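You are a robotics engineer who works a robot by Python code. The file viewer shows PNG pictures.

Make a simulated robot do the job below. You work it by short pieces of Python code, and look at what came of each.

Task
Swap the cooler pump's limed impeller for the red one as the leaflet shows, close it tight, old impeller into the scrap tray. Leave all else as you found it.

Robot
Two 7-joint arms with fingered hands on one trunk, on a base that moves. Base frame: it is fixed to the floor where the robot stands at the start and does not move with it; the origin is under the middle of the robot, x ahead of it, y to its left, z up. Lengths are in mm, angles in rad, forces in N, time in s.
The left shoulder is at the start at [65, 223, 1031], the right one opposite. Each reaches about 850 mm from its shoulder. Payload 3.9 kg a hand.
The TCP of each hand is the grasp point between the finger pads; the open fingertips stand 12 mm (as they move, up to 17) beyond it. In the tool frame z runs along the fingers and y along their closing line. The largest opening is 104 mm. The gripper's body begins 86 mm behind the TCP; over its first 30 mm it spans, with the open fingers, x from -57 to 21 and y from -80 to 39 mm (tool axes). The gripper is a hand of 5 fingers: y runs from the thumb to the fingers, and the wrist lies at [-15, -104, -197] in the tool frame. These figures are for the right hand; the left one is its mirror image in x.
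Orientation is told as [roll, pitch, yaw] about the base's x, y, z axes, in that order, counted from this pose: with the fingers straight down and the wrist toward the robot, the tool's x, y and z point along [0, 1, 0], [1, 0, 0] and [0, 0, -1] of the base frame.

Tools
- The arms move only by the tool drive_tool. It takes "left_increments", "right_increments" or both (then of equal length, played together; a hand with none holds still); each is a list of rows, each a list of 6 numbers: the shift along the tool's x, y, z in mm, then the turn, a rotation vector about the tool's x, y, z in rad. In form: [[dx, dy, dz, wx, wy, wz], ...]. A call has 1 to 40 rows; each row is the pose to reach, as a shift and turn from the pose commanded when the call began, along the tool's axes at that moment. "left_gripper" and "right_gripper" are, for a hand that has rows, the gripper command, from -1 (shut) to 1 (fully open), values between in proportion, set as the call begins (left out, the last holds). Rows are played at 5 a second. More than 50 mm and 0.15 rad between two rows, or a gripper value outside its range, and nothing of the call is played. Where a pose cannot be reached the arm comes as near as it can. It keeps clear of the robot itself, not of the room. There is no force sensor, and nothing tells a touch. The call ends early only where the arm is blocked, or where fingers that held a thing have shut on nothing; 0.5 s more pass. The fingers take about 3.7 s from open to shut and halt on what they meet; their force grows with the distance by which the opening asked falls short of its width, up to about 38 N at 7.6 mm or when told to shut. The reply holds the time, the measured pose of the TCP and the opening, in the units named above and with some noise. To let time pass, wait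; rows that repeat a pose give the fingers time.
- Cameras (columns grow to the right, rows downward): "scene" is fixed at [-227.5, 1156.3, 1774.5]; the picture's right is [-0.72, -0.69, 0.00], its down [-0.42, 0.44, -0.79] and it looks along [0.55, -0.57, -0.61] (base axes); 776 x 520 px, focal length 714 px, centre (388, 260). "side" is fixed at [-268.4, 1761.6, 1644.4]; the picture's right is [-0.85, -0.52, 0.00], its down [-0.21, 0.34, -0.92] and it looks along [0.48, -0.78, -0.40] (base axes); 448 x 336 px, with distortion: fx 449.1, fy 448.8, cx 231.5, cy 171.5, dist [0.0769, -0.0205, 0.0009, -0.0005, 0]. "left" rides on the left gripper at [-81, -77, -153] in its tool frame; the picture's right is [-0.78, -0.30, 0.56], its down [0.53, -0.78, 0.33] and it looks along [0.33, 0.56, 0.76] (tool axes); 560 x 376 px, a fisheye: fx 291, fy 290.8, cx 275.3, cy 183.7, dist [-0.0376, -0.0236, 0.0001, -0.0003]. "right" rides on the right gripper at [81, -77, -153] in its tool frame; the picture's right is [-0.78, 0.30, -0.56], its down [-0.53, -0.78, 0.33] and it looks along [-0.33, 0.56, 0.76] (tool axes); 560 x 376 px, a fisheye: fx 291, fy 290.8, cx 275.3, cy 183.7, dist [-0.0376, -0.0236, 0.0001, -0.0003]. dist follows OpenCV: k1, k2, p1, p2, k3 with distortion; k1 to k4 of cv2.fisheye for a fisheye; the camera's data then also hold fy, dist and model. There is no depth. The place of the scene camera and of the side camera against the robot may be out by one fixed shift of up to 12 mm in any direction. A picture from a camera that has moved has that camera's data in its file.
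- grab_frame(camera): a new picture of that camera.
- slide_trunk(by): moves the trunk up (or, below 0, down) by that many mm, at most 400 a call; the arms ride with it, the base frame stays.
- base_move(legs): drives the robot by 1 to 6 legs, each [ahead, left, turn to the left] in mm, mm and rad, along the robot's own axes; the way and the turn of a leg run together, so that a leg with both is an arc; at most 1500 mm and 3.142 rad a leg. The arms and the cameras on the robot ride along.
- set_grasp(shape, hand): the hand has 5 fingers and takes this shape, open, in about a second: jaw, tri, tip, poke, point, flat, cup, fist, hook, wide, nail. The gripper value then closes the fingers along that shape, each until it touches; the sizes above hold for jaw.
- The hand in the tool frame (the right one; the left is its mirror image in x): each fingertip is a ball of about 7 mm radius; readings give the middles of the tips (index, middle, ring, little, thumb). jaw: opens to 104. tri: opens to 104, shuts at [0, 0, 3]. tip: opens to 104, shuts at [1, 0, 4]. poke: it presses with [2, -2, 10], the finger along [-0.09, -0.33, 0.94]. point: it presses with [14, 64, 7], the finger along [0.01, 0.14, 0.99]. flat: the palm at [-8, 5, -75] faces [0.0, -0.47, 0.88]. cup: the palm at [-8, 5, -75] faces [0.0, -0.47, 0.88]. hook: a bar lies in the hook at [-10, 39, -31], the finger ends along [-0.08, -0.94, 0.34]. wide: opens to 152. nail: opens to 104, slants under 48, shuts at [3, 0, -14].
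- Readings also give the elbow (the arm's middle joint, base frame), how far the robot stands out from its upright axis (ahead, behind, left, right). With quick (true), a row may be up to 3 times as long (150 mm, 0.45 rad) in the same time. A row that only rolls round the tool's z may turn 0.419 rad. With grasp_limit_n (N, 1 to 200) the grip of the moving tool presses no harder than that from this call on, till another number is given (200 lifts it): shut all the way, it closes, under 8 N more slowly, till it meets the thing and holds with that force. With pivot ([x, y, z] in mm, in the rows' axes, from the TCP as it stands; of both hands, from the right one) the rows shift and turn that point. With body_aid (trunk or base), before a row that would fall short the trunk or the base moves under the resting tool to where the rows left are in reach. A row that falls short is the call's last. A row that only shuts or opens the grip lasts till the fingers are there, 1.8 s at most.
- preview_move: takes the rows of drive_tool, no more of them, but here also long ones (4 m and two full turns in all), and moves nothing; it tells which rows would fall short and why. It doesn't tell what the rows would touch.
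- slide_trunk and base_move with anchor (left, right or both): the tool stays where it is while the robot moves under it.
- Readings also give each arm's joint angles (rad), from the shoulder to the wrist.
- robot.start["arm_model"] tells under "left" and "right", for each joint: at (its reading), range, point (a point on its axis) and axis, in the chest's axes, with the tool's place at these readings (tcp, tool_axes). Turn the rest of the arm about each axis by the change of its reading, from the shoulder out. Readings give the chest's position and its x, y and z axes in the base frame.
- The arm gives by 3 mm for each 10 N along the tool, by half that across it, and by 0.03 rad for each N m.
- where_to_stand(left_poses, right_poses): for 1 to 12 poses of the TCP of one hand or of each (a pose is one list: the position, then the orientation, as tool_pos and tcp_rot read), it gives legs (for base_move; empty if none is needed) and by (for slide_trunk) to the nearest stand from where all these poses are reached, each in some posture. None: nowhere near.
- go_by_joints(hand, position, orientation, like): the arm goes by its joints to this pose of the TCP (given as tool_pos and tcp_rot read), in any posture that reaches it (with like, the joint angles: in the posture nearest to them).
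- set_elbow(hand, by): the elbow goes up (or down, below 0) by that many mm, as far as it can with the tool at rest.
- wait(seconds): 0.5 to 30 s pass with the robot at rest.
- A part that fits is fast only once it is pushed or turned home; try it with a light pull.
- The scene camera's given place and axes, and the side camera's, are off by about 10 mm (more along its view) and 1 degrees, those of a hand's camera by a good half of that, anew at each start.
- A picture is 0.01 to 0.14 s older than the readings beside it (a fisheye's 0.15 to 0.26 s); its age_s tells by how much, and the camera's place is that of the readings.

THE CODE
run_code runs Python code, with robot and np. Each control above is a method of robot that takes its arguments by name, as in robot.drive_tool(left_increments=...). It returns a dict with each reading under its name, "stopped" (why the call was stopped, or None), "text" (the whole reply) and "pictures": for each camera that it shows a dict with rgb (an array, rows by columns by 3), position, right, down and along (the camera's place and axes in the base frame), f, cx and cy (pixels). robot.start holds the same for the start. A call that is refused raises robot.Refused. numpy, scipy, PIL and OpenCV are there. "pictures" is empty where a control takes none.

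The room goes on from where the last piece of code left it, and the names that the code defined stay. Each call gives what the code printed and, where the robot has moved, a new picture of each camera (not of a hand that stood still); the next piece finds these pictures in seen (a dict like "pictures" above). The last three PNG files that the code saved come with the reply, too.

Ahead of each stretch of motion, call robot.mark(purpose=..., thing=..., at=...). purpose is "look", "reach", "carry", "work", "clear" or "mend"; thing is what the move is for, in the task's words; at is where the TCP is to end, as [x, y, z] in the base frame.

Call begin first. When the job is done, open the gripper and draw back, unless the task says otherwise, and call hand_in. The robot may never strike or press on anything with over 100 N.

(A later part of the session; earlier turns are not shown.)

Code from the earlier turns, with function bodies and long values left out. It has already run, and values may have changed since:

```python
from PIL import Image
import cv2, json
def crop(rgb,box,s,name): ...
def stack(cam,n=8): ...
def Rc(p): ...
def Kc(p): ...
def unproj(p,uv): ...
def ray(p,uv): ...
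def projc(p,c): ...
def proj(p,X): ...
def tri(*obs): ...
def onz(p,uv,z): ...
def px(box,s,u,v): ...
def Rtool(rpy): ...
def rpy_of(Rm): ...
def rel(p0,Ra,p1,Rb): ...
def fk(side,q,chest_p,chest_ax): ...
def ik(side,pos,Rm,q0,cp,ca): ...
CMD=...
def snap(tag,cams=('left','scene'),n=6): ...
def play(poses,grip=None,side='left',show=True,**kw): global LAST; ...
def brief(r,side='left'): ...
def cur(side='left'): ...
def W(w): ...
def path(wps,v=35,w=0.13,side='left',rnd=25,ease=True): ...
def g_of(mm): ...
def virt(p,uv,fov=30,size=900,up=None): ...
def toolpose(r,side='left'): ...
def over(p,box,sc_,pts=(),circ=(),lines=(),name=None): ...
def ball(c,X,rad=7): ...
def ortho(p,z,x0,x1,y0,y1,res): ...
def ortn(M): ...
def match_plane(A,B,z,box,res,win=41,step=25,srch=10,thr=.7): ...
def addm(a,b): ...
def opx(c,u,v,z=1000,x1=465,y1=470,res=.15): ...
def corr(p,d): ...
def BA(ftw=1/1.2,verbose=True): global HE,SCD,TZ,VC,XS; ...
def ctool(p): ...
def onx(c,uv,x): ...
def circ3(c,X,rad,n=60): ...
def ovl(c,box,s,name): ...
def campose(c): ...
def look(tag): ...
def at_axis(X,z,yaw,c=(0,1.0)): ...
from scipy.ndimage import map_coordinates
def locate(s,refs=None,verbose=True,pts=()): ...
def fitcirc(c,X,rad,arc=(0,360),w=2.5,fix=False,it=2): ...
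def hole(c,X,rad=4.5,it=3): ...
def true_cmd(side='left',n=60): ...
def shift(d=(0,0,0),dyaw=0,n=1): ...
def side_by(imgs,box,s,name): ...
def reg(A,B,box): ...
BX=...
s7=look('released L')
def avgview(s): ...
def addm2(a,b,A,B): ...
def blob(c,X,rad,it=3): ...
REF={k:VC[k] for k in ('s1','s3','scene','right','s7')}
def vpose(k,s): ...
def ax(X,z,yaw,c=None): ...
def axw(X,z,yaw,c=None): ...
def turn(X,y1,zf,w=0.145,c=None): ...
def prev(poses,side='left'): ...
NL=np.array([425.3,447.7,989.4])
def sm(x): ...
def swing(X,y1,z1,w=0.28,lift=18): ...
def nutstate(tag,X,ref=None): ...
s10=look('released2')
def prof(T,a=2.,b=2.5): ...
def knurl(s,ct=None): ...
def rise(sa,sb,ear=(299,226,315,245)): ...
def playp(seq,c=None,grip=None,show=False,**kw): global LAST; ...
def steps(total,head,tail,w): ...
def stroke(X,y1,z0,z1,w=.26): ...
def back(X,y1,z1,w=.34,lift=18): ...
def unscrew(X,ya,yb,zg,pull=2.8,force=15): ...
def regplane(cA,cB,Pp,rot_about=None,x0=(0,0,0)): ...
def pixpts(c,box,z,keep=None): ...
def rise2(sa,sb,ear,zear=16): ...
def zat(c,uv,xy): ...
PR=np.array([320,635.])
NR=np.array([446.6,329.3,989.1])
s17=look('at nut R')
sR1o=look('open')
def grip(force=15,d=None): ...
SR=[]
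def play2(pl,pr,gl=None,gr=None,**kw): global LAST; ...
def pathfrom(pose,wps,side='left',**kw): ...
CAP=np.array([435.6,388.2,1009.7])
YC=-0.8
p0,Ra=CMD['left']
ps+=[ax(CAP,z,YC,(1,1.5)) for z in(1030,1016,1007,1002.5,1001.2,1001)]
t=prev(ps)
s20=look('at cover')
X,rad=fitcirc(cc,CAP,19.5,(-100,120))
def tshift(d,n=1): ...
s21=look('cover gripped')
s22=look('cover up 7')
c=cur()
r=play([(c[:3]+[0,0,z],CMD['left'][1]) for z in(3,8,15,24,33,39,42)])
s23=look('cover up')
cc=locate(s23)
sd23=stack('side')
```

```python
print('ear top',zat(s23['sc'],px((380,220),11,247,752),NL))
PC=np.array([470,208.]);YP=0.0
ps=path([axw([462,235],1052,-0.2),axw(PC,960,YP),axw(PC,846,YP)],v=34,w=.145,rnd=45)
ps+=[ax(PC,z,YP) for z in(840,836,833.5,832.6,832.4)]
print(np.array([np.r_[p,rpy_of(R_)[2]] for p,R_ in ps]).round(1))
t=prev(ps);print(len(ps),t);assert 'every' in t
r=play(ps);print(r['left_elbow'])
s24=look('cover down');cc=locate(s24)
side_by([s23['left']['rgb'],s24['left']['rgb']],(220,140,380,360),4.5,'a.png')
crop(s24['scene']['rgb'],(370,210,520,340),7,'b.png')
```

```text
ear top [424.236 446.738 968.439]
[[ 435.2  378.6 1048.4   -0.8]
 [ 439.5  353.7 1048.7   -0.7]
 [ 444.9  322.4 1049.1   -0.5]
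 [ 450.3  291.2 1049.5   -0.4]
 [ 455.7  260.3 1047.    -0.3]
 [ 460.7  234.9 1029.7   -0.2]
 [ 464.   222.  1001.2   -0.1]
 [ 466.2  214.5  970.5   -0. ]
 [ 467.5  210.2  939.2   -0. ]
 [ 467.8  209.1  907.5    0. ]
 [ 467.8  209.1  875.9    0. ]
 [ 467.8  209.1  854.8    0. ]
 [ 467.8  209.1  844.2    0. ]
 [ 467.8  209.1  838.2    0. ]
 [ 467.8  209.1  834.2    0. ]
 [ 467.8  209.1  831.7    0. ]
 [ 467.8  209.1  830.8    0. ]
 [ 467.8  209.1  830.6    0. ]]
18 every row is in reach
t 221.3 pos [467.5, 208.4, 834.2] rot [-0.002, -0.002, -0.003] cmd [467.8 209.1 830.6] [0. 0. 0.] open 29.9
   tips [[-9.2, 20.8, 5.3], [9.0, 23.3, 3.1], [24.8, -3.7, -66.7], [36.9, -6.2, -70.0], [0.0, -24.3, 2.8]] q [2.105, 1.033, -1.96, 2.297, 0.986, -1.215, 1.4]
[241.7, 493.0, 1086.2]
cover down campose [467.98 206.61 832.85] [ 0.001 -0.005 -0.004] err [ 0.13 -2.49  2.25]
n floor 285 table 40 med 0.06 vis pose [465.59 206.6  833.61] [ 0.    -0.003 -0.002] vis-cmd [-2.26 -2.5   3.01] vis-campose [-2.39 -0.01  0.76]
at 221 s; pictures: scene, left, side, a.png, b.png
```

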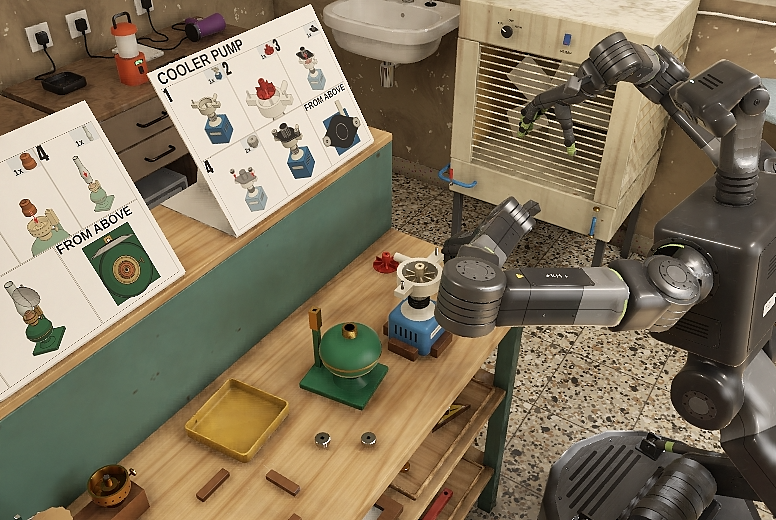

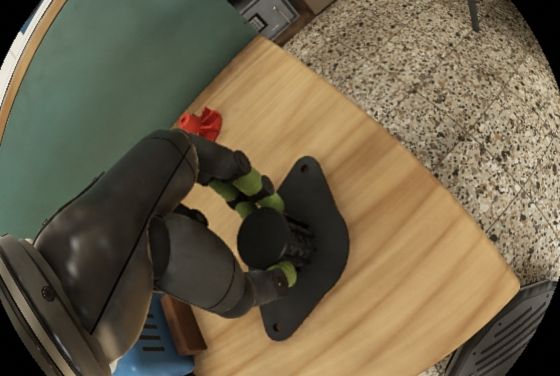

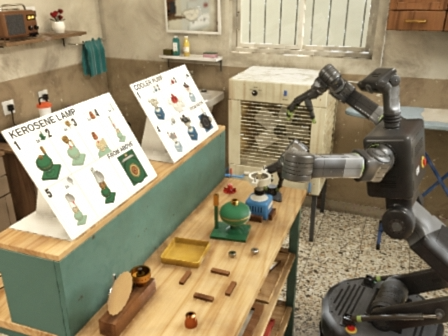

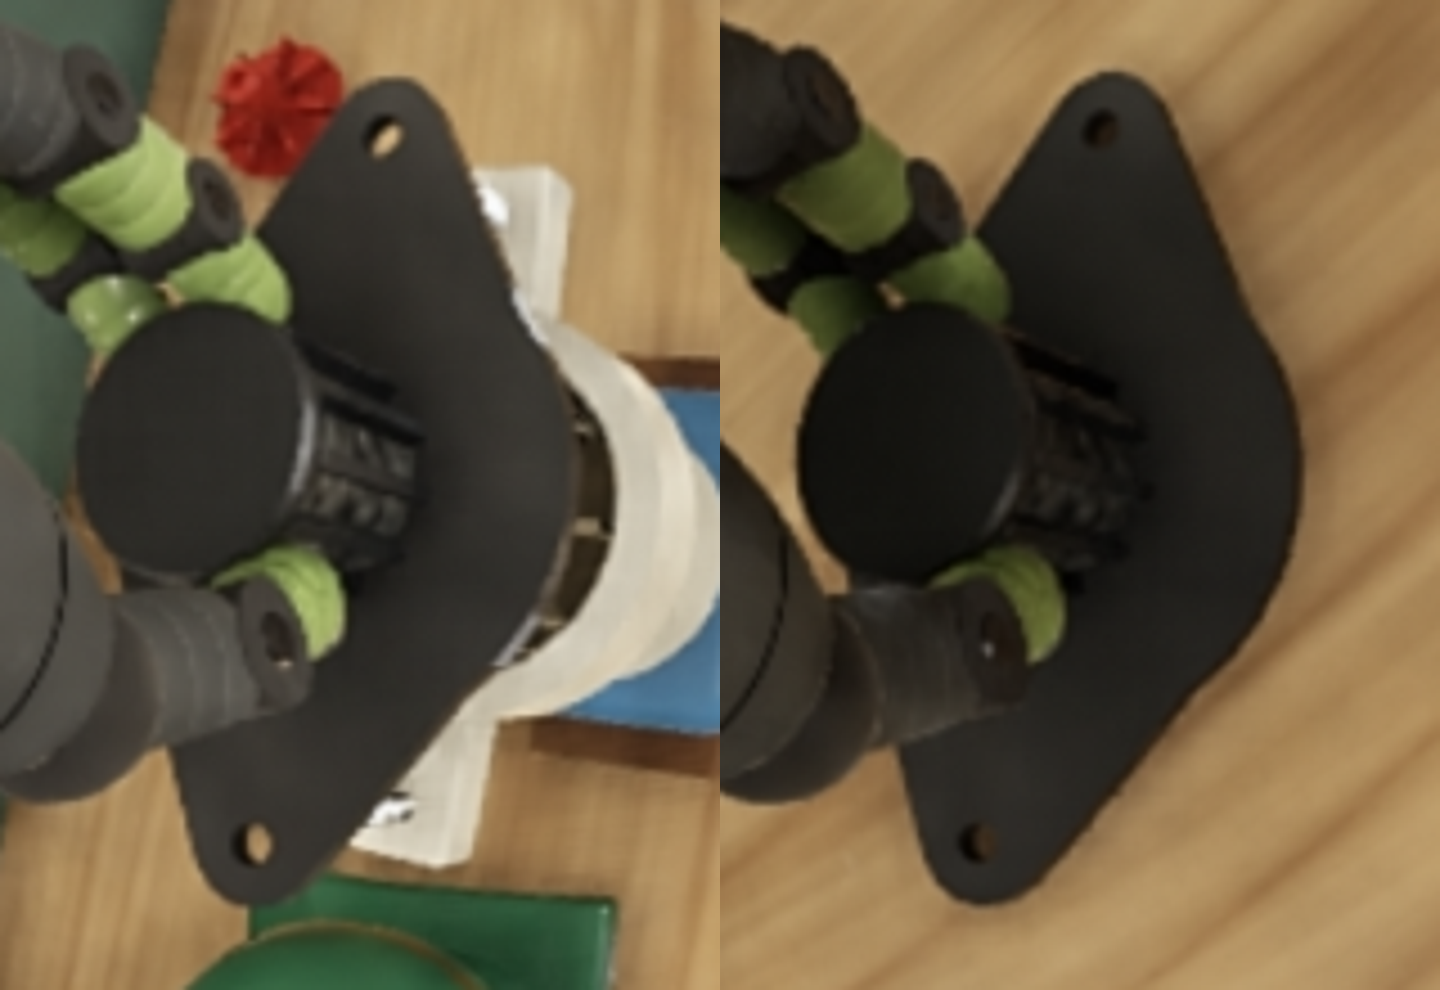

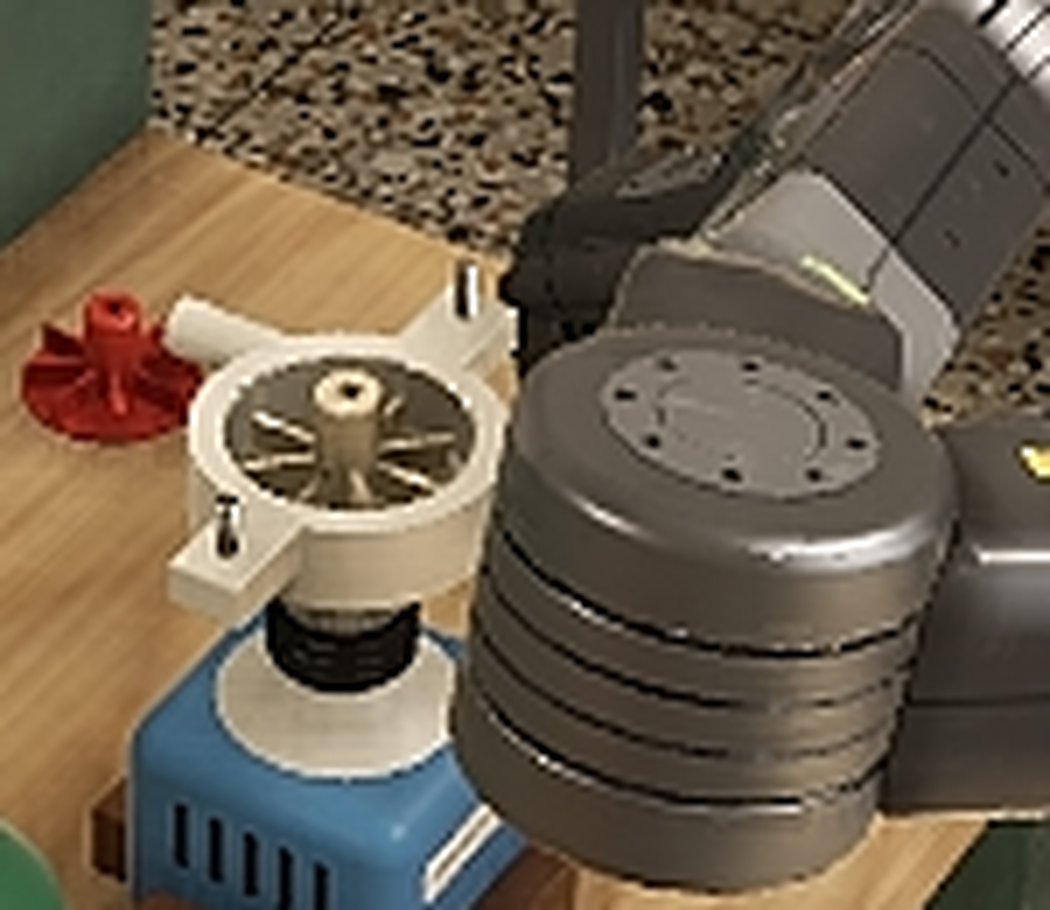

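```python
robot.mark(purpose='clear',thing='cover of the cooler pump',at=[468,208,880])
r=play(shift([0,0,0]),grip=g_of(52))
s25=look('cover released');locate(s25);cmdPC=cur().copy()
AXP=np.array([435.8,388.4])
print('hub top',zat(s24['sc'],px((370,210),7,349,391),AXP))
print('studs',zat(s24['sc'],px((370,210),7,228,503),NL),zat(s24['sc'],px((370,210),7,467,267),NR))
sRe=SR[-1][1];locate(sRe);sRo=sR1o
RED=XS['red'].copy()
def rings(c,X,spec): return [circ3(c,np.r_[X[:2],z],rad) for z,rad in spec]
ims=[]
for c in (sRo['cv'],s17['cv'],s25['cv'],s24['sc']):
    uv=proj(c,RED-[0,0,22])[0].round().astype(int);h=int(np.ptp(circ3(c,RED-[0,0,20],36),axis=0).max()/2)
    im=over(c,(uv[0]-h,uv[1]-h,uv[0]+h,uv[1]+h),300/h,lines=rings(c,RED,[(834.5,8),(801,26)]));ims.append(cv2.resize(im,(600,600)))
Image.fromarray(np.vstack([np.hstack(ims[:2]),np.hstack(ims[2:])])).save('a.png')
over(s25['sc'],(390,240,450,305),16,lines=rings(s25['sc'],AXP,[(982,8),(968.3,41),(968.3,32)]),name='b.png')
```

```text
t 223.0 pos [467.4, 207.8, 832.6] rot [0.0, -0.001, -0.003] cmd [467.8 209.1 830.6] [0. 0. 0.] open 51.6
   tips [[-9.1, 33.3, 4.0], [9.1, 33.4, 3.9], [25.1, -6.7, -56.2], [36.2, -8.0, -62.3], [0.3, -33.8, 3.4]] q [2.105, 1.031, -1.962, 2.297, 0.986, -1.215, 1.401]
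cover released campose [468.04 208.39 833.27] [ 0.002 -0.003 -0.002] err [ 0.19 -0.71  2.67]
n floor 282 table 37 med 0.06 vis pose [465.66 206.79 832.32] [ 0.001 -0.001 -0.002] vis-cmd [-2.19 -2.31  1.72] vis-campose [-2.38 -1.6  -0.96]
hub top [435.556 388.192 980.201]
studs [424.242 446.743 983.267] [446.197 328.976 983.44 ]
n floor 13 table 286 med 0.23 vis pose [445.79 326.28 993.62] [-0.003  0.     1.03 ] vis-cmd [-1.48 -2.47  0.52] vis-campose [-0.79 -1.22  0.79]
at 223 s; pictures: scene, left, side, a.png, b.png
```

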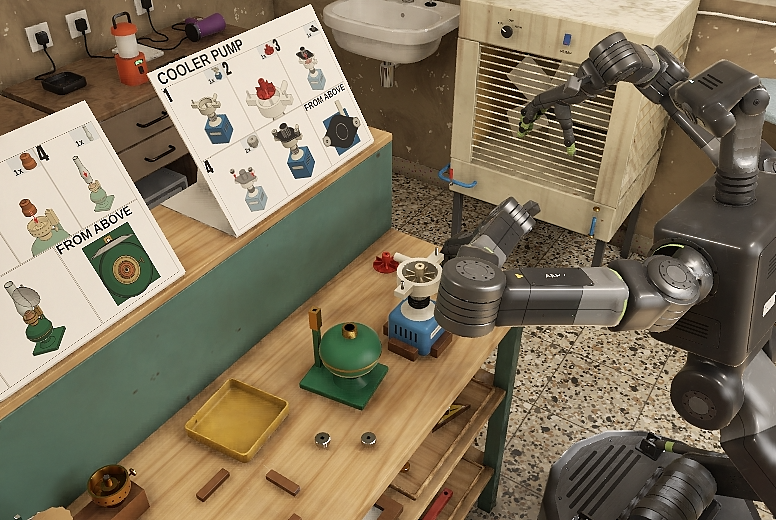

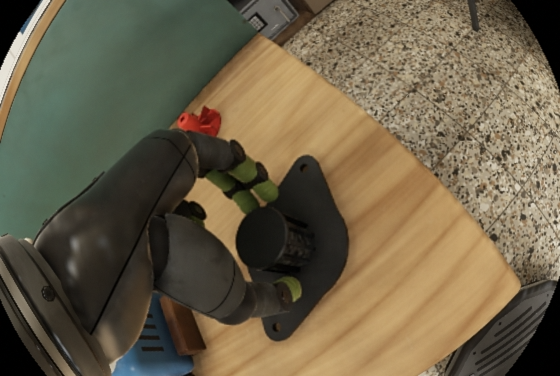

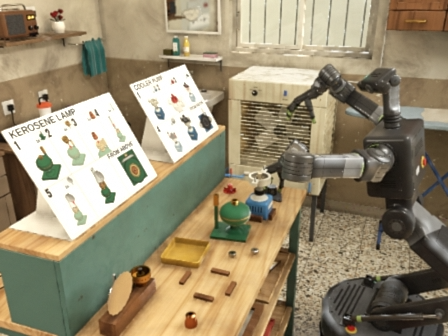

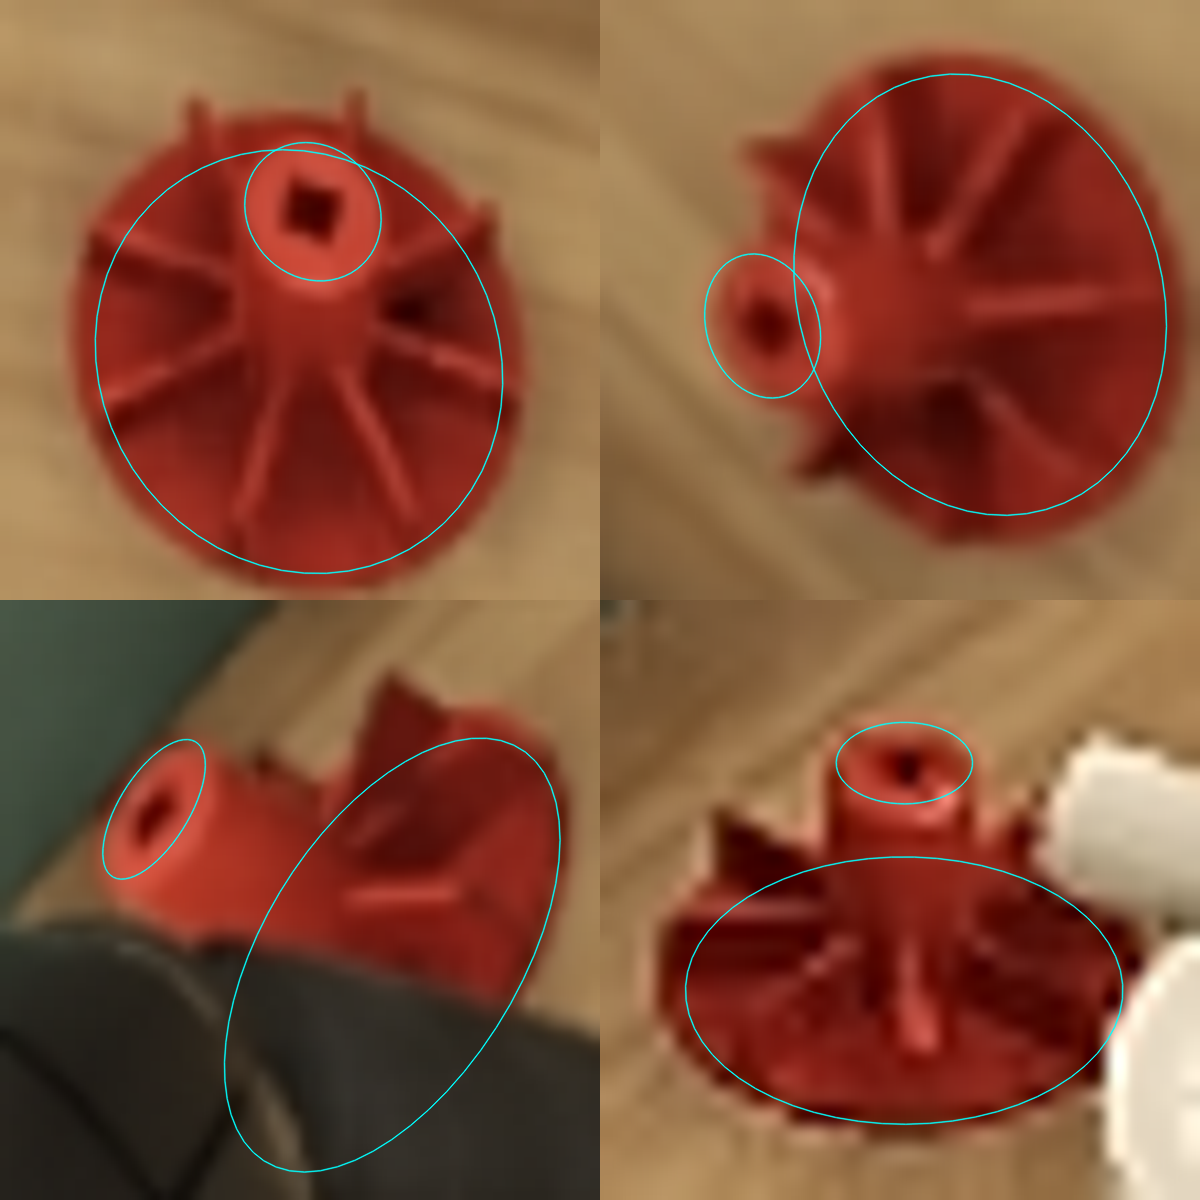

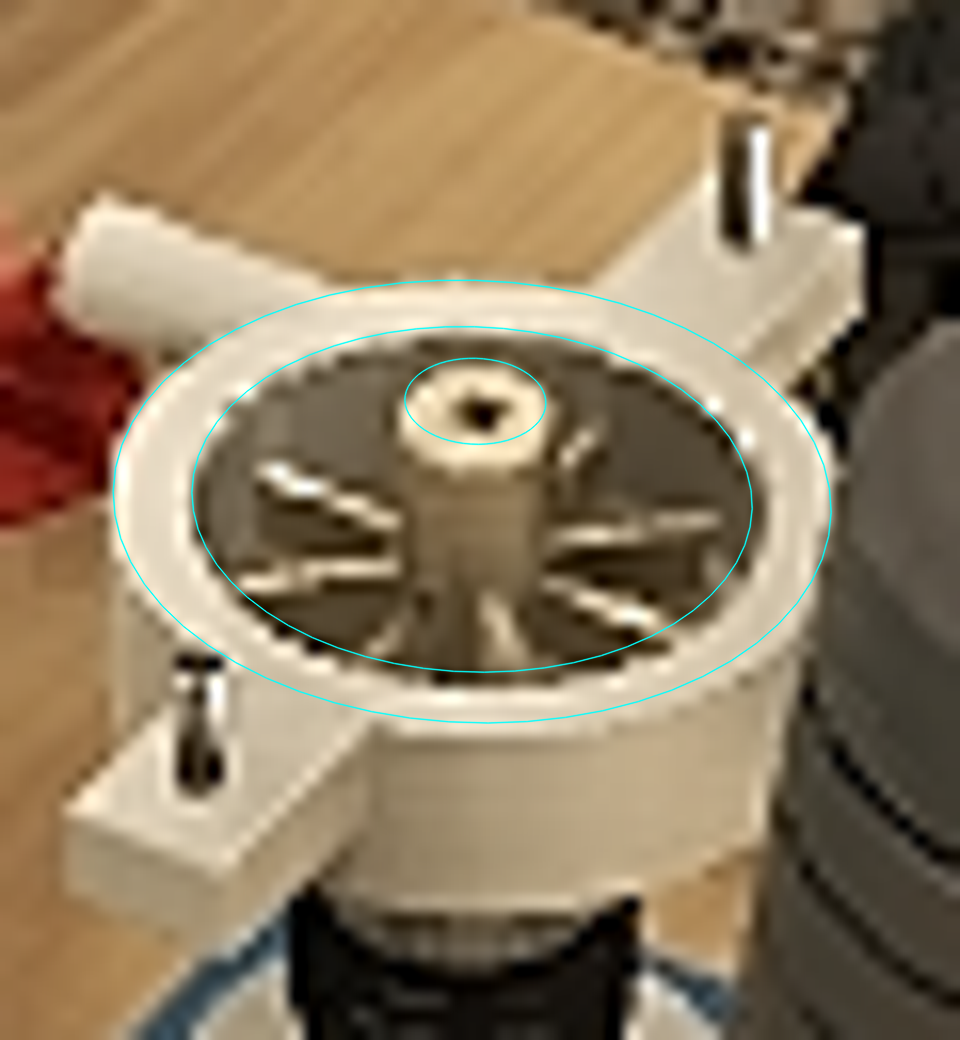

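```python
def vanes(c,X,zs,rr=(12,26),mask=None,ch=0):
    img=c['rgb'][...,ch].astype(float);best=None;out=[]
    th=np.radians(np.arange(0,45,.25));r_=np.linspace(*rr,15)
    for z in zs:
        sc_=np.zeros(len(th))
        for k in range(8):
            if mask is not None and k not in mask: continue
            a=th[:,None]+k*np.pi/4;v=[]
            for o in(-2.2,0,2.2):
                Pp=np.stack([X[0]+r_*np.cos(a)-o*np.sin(a),X[1]+r_*np.sin(a)+o*np.cos(a),np.full((len(th),15),z)],-1)
                uv=proj(c,Pp.reshape(-1,3));v.append(map_coordinates(img,[uv[:,1],uv[:,0]],order=1).reshape(len(th),15))
            sc_+=np.clip(v[1]-np.maximum(v[0],v[2]),-5,40).mean(1)
        sc_=np.convolve(np.r_[sc_[-6:],sc_,sc_[:6]],np.ones(13)/13,'valid')
        out.append((round(sc_.max(),1),z,np.degrees(th[sc_.argmax()]).round(2)))
    return max(out)
for c in (sRo['cv'],sRe['cv'],s17['cv'],VC['s1'],VC['s2'],VC['right'],s20['cv'],s24['sc']): print('red',vanes(c,RED,np.arange(810,822,.5)))
print('old',vanes(s25['sc'],AXP,np.arange(955,968,.5)),vanes(s24['sc'],AXP,np.arange(955,968,.5)))
ims=[ortho(c,834.5,RED[0]-12,RED[0]+12,RED[1]-12,RED[1]+12,.06)[:400,:400] for c in (sRo['cv'],sRe['cv'],s17['cv'])]+[ortho(s25['sc'],980.3,AXP[0]-12,AXP[0]+12,AXP[1]-12,AXP[1]+12,.06)[:400,:400]]
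ims2=[ortho(c,816,RED[0]-36,RED[0]+36,RED[1]-36,RED[1]+36,.18)[:400,:400] for c in (sRo['cv'],sRe['cv'],s17['cv'])]+[ortho(s25['sc'],962,AXP[0]-36,AXP[0]+36,AXP[1]-36,AXP[1]+36,.18)[:400,:400]]
Image.fromarray(np.vstack([np.hstack(ims),np.hstack(ims2)])).save('a.png')
```

```text
red (np.float64(120.9), np.float64(814.5), np.float64(3.25))
red (np.float64(123.8), np.float64(814.5), np.float64(3.5))
red (np.float64(56.9), np.float64(813.5), np.float64(3.75))
red (np.float64(10.9), np.float64(815.5), np.float64(2.0))
red (np.float64(2.0), np.float64(814.5), np.float64(2.5))
red (np.float64(30.9), np.float64(815.0), np.float64(3.25))
red (np.float64(4.8), np.float64(814.0), np.float64(3.75))
red (np.float64(47.3), np.float64(814.0), np.float64(3.0))
old (np.float64(183.7), np.float64(960.0), np.float64(11.0)) (np.float64(184.5), np.float64(960.0), np.float64(11.0))
at 223 s; pictures: a.png
```

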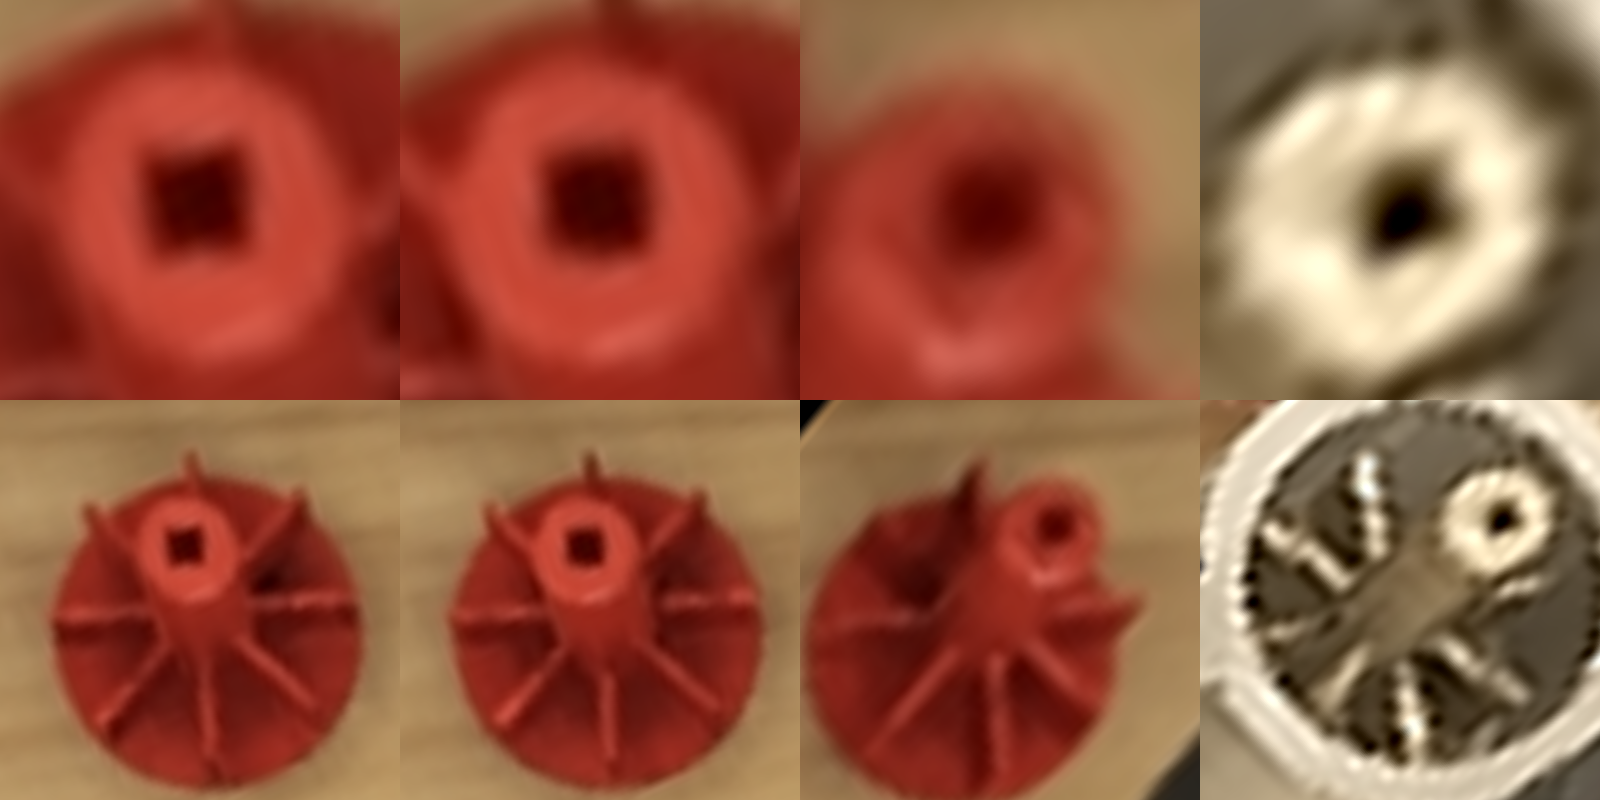

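```python
robot.mark(purpose='reach',thing='limed impeller',at=[436,388,977])
YI=0.3;GH=np.array([1.0,2.8]);AXP=np.array([435.6,388.2,980.3])
p0,Ra=CMD['left'];ps=[(p0+[0,0,8],Ra),(p0+[0,0,28],Ra)]
ps+=pathfrom(ps[-1],[axw(PC+[0,10],960,0.05),axw([455,290],1035,0.2),axw(AXP,1025,YI)],v=36,w=.145,rnd=55,ease=False)
ps+=[ax(AXP,z,YI,(1,1.5)) for z in(1008,994,984,979,977.5,977.3)]
t=prev(ps);print(len(ps),t);assert 'every' in t
print(np.array([np.r_[p,rpy_of(R_)[2]] for p,R_ in ps]).round(1))
r=play(ps,grip=g_of(37));print(r['left_elbow'])
s26=look('at old imp');cc=locate(s26);X=blob(cc,AXP,6);print(X,'in tool',s26['Rv'].T@(X-s26['pv']),vanes(cc,AXP,np.arange(955,968,.5)))
SPEC=[(980.3,9),(966.6,41),(966.6,32.5),(960,28)]
over(cc,(200,150,400,340),5,lines=rings(cc,AXP,SPEC),name='a.png');over(s26['sc'],(385,225,455,305),12,lines=rings(s26['sc'],AXP,SPEC),name='b.png')
Image.fromarray(np.hstack([ortho(cc,980.3,AXP[0]-12,AXP[0]+12,AXP[1]-12,AXP[1]+12,.048)[:500,:500],ortho(cc,960,AXP[0]-36,AXP[0]+36,AXP[1]-36,AXP[1]+36,.144)[:500,:500]])).save('c.png')
```

```text
17 every row is in reach
[[ 467.8  209.1  838.6    0. ]
 [ 467.8  209.1  858.6    0. ]
 [ 467.9  212.3  891.2    0. ]
 [ 467.7  216.4  923.6    0. ]
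 [ 466.1  226.5  954.6    0.1]
 [ 462.8  243.4  982.4    0.1]
 [ 458.3  265.7 1005.8    0.1]
 [ 452.7  293.3 1022.2    0.2]
 [ 446.5  324.6 1028.7    0.2]
 [ 440.2  356.6 1026.5    0.3]
 [ 433.9  388.6 1023.2    0.3]
 [ 434.9  389.1 1006.2    0.3]
 [ 434.9  389.1  992.2    0.3]
 [ 434.9  389.1  982.2    0.3]
 [ 434.9  389.1  977.2    0.3]
 [ 434.9  389.1  975.7    0.3]
 [ 434.9  389.1  975.5    0.3]]
t 226.8 pos [434.8, 388.6, 976.2] rot [-0.003, 0.003, 0.3] cmd [434.9 389.1 975.5] [0.  0.  0.3] open 34.9
   tips [[-9.1, 25.7, 4.2], [8.8, 25.5, 3.6], [25.1, -6.3, -54.5], [37.1, -8.1, -61.3], [0.8, -26.6, 3.7]] q [2.461, 1.461, -1.775, 2.152, 1.368, -1.569, 0.946]
[110.5, 545.5, 1063.3]
at old imp campose [435.45 387.46 976.4 ] [-0.002 -0.001  0.3  ] err [ 0.54 -1.64  0.9 ]
n floor 52 table 205 med 0.2 vis pose [435.01 386.88 977.09] [-0.002  0.     0.301] vis-cmd [ 0.09 -2.23  1.59] vis-campose [-0.44 -0.59  0.68]
[435.308 388.184 980.3  ] in tool [ 1.154  0.674 -3.215] (np.float64(149.9), np.float64(959.5), np.float64(10.25))
at 227 s; pictures: scene, left, side, a.png, b.png, c.png
```

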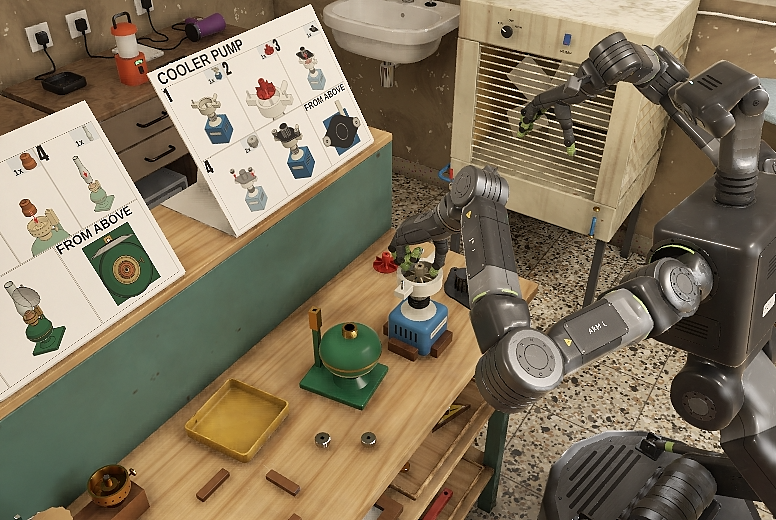

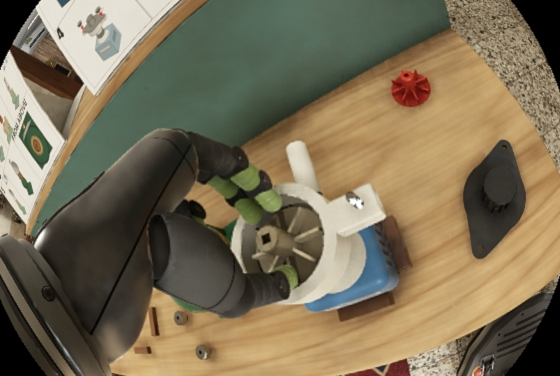

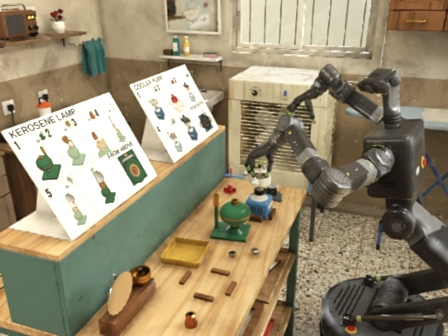

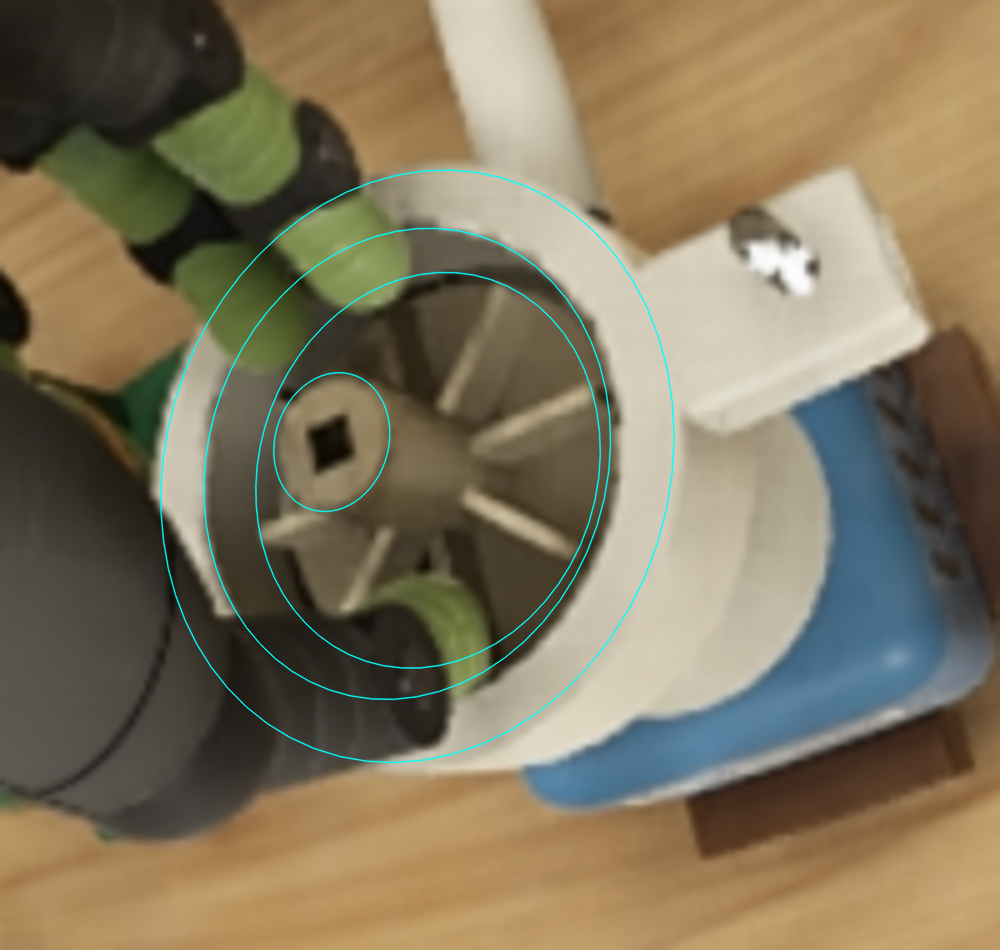

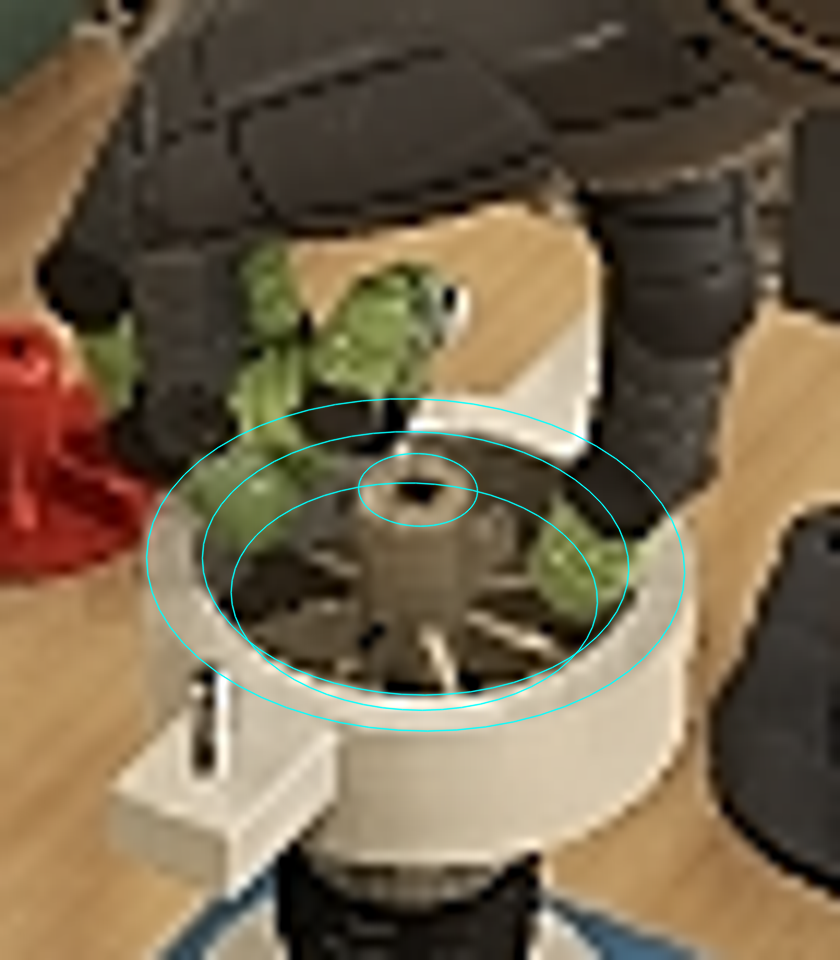

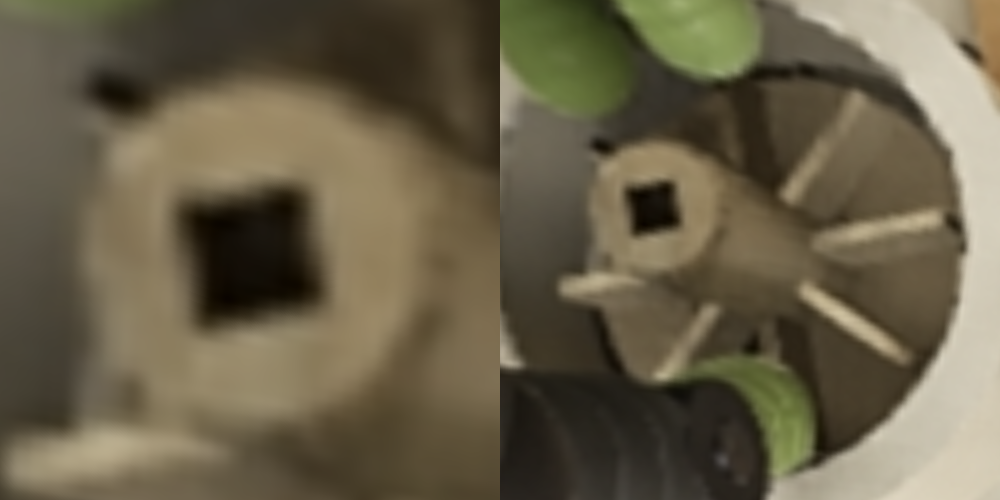

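```python
REF['s26']=s26['cv']
r=play(tshift([0,-1.9,0.5])*2,grip=g_of(22),show=False)
r=play(shift(),grip=-1,grasp_limit_n=20)
s27=look('old gripped');cc=locate(s27);X=blob(cc,AXP,6);print(X,'in tool',s27['Rv'].T@(X-s27['pv']))
robot.mark(purpose='work',thing='pull the limed impeller off its shaft',at=[434,387,1020])
c=cur();r=play([(c[:3]+[0,0,z],CMD['left'][1]) for z in(1,2.5,4,5.5,6,6.05)])
s28=look('old up 6');cc=locate(s28);print(blob(s27['ct'],[1,2.8,-3.7],6),blob(s28['ct'],[1,2.8,-3.7],6))
print([reg(s26['scene']['rgb'],s28['scene']['rgb'],BX[k])[0] for k in('earL','body')])
side_by([s27['left']['rgb'],s28['left']['rgb']],(220,160,380,320),4.5,'a.png')
side_by([s27['scene']['rgb'],s28['scene']['rgb']],(385,235,455,310),10,'b.png')
```

```text
t 229.0 pos [432.2, 387.1, 975.9] rot [-0.003, 0.001, 0.298] cmd [433.1 388.5 975. ] [0.  0.  0.3] open 8.4
   tips [[-9.2, 11.1, 3.8], [8.9, 12.8, 4.7], [25.2, -6.4, -60.9], [36.7, -7.6, -65.9], [-0.3, -11.8, 2.8]] q [2.461, 1.466, -1.773, 2.161, 1.367, -1.571, 0.948]
old gripped campose [433.85 385.7  975.83] [-0.003 -0.003  0.299] err [ 0.75 -2.84  0.83]
n floor 109 table 305 med 0.15 vis pose [433.52 386.24 975.85] [-0.003  0.001  0.301] vis-cmd [ 0.42 -2.3   0.85] vis-campose [-0.32  0.54  0.02]
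[434.922 388.373 980.3  ] in tool [ 1.608  1.965 -4.457]
t 230.7 pos [433.4, 388.0, 982.0] rot [-0.003, 0.001, 0.3] cmd [433.1 388.5 981. ] [0.  0.  0.3] open 8.5
   tips [[-8.5, 10.3, 4.0], [8.9, 12.8, 4.7], [24.8, -3.5, -66.0], [37.5, -5.3, -70.8], [-0.5, -11.2, 2.8]] q [2.468, 1.459, -1.761, 2.152, 1.379, -1.583, 0.944]
old up 6 campose [434.27 385.6  981.57] [-0.005 -0.001  0.299] err [ 1.17 -2.94  0.52]
n floor 110 table 297 med 0.16 vis pose [433.5  386.12 981.72] [-0.003 -0.     0.301] vis-cmd [ 0.4  -2.42  0.67] vis-campose [-0.77  0.52  0.15]
[ 2.046  2.359 -3.7  ] [ 2.577  2.256 -3.7  ]
[array([0.09, 0.06]), array([0.  , 0.01])]
at 231 s; pictures: scene, left, side, a.png, b.png
```

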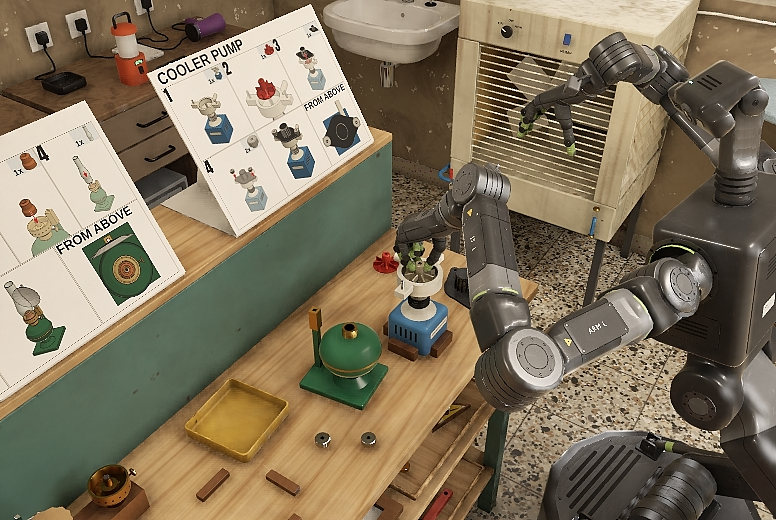

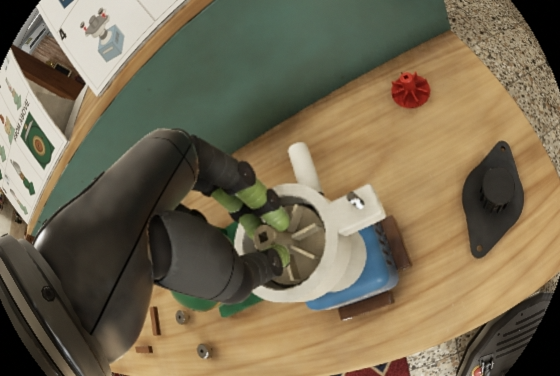

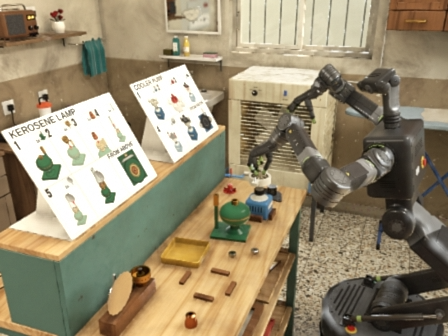

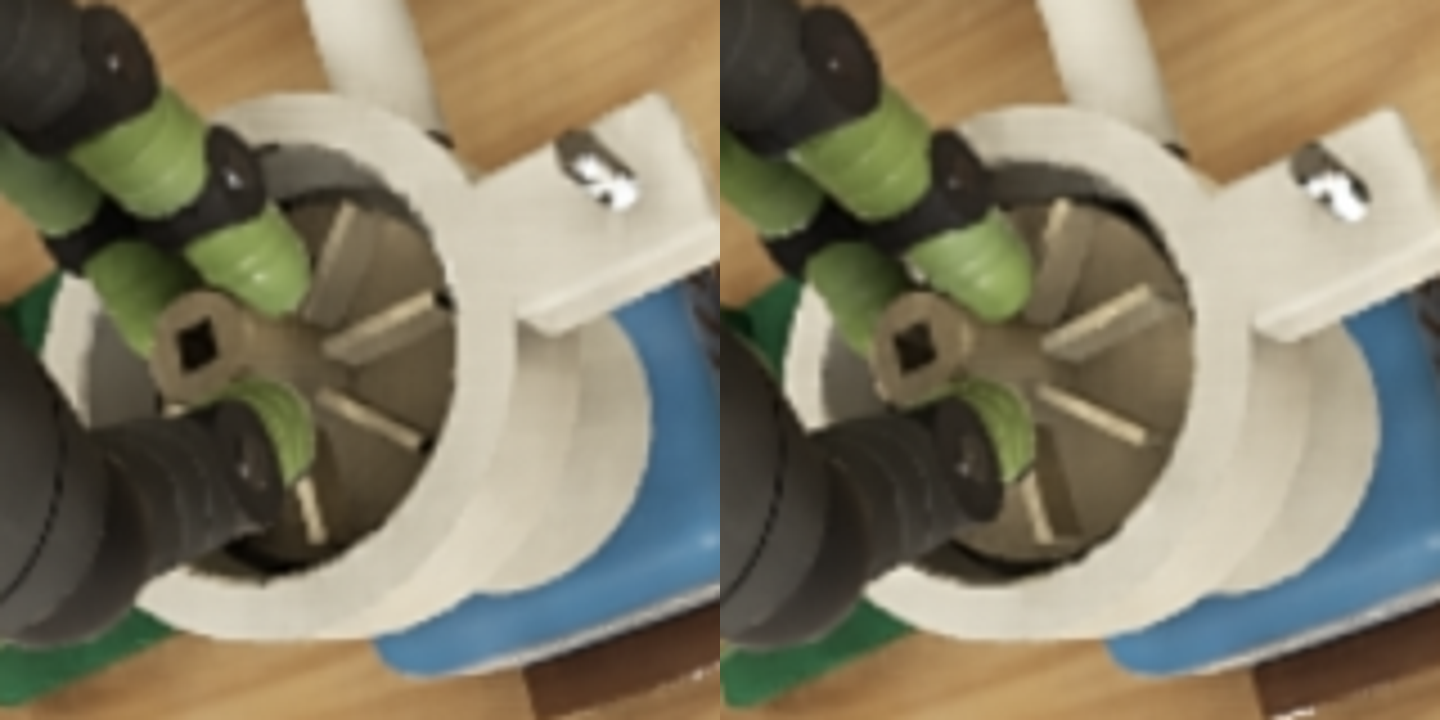

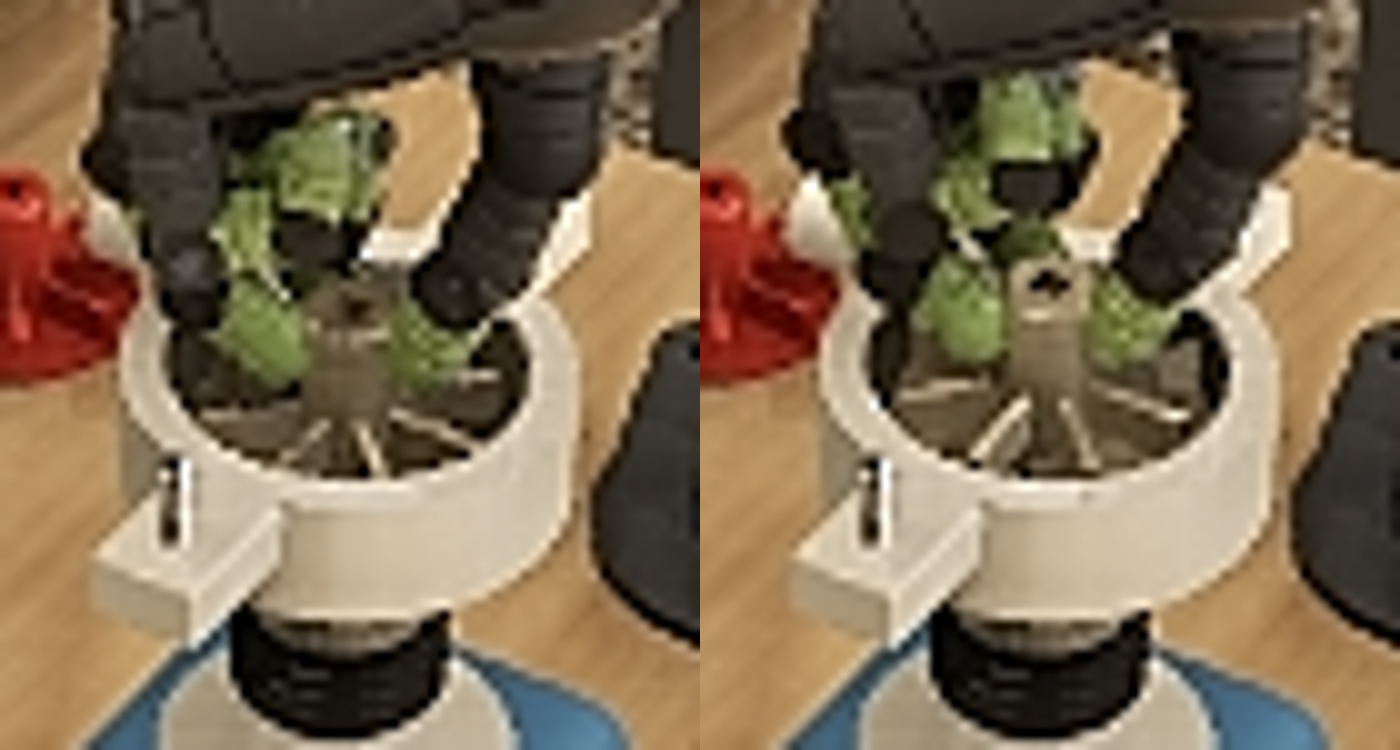

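```python
c=cur();r=play([(c[:3]+[0,0,z],CMD['left'][1]) for z in(3,8,15,24,35,47,56,60,61)])
s29=look('old out');cc=locate(s29)
over(cc,(220,160,400,320),6,lines=rings(cc,AXP,[(966.6,41.7),(966.6,33)]),pts=proj(cc,[[*AXP[:2],z] for z in(946,956,966,976)]),name='a.png')
over(s29['sc'],(385,215,455,305),11,pts=proj(s29['sc'],[[*AXP[:2],z] for z in(946,956,966,976)]),name='b.png')
ims=[ortho(c_,826,400,620,660,880,.4)[:550,:550] for c_ in(s10['cv'],s7['cv'],s29['sc'])]
Image.fromarray(np.hstack(ims)).save('c.png')
```

```text
t 232.8 pos [433.0, 387.7, 1043.5] rot [-0.003, 0.003, 0.3] cmd [ 433.1  388.5 1042. ] [0.  0.  0.3] open 9.2
   tips [[-8.5, 10.3, 4.0], [8.9, 12.8, 4.7], [24.8, -3.5, -66.0], [37.5, -5.3, -70.8], [-0.7, -10.8, 2.2]] q [2.616, 1.361, -1.754, 2.028, 1.487, -1.689, 0.897]
old out campose [ 432.93  386.64 1042.62] [-0.003 -0.     0.3  ] err [-0.17 -1.9   0.57]
n floor 117 table 316 med 0.12 vis pose [ 433.27  386.54 1042.6 ] [-0.003  0.001  0.301] vis-cmd [ 0.18 -2.    0.55] vis-campose [ 0.34 -0.09 -0.02]
at 233 s; pictures: scene, left, side, a.png, b.png, c.png
```

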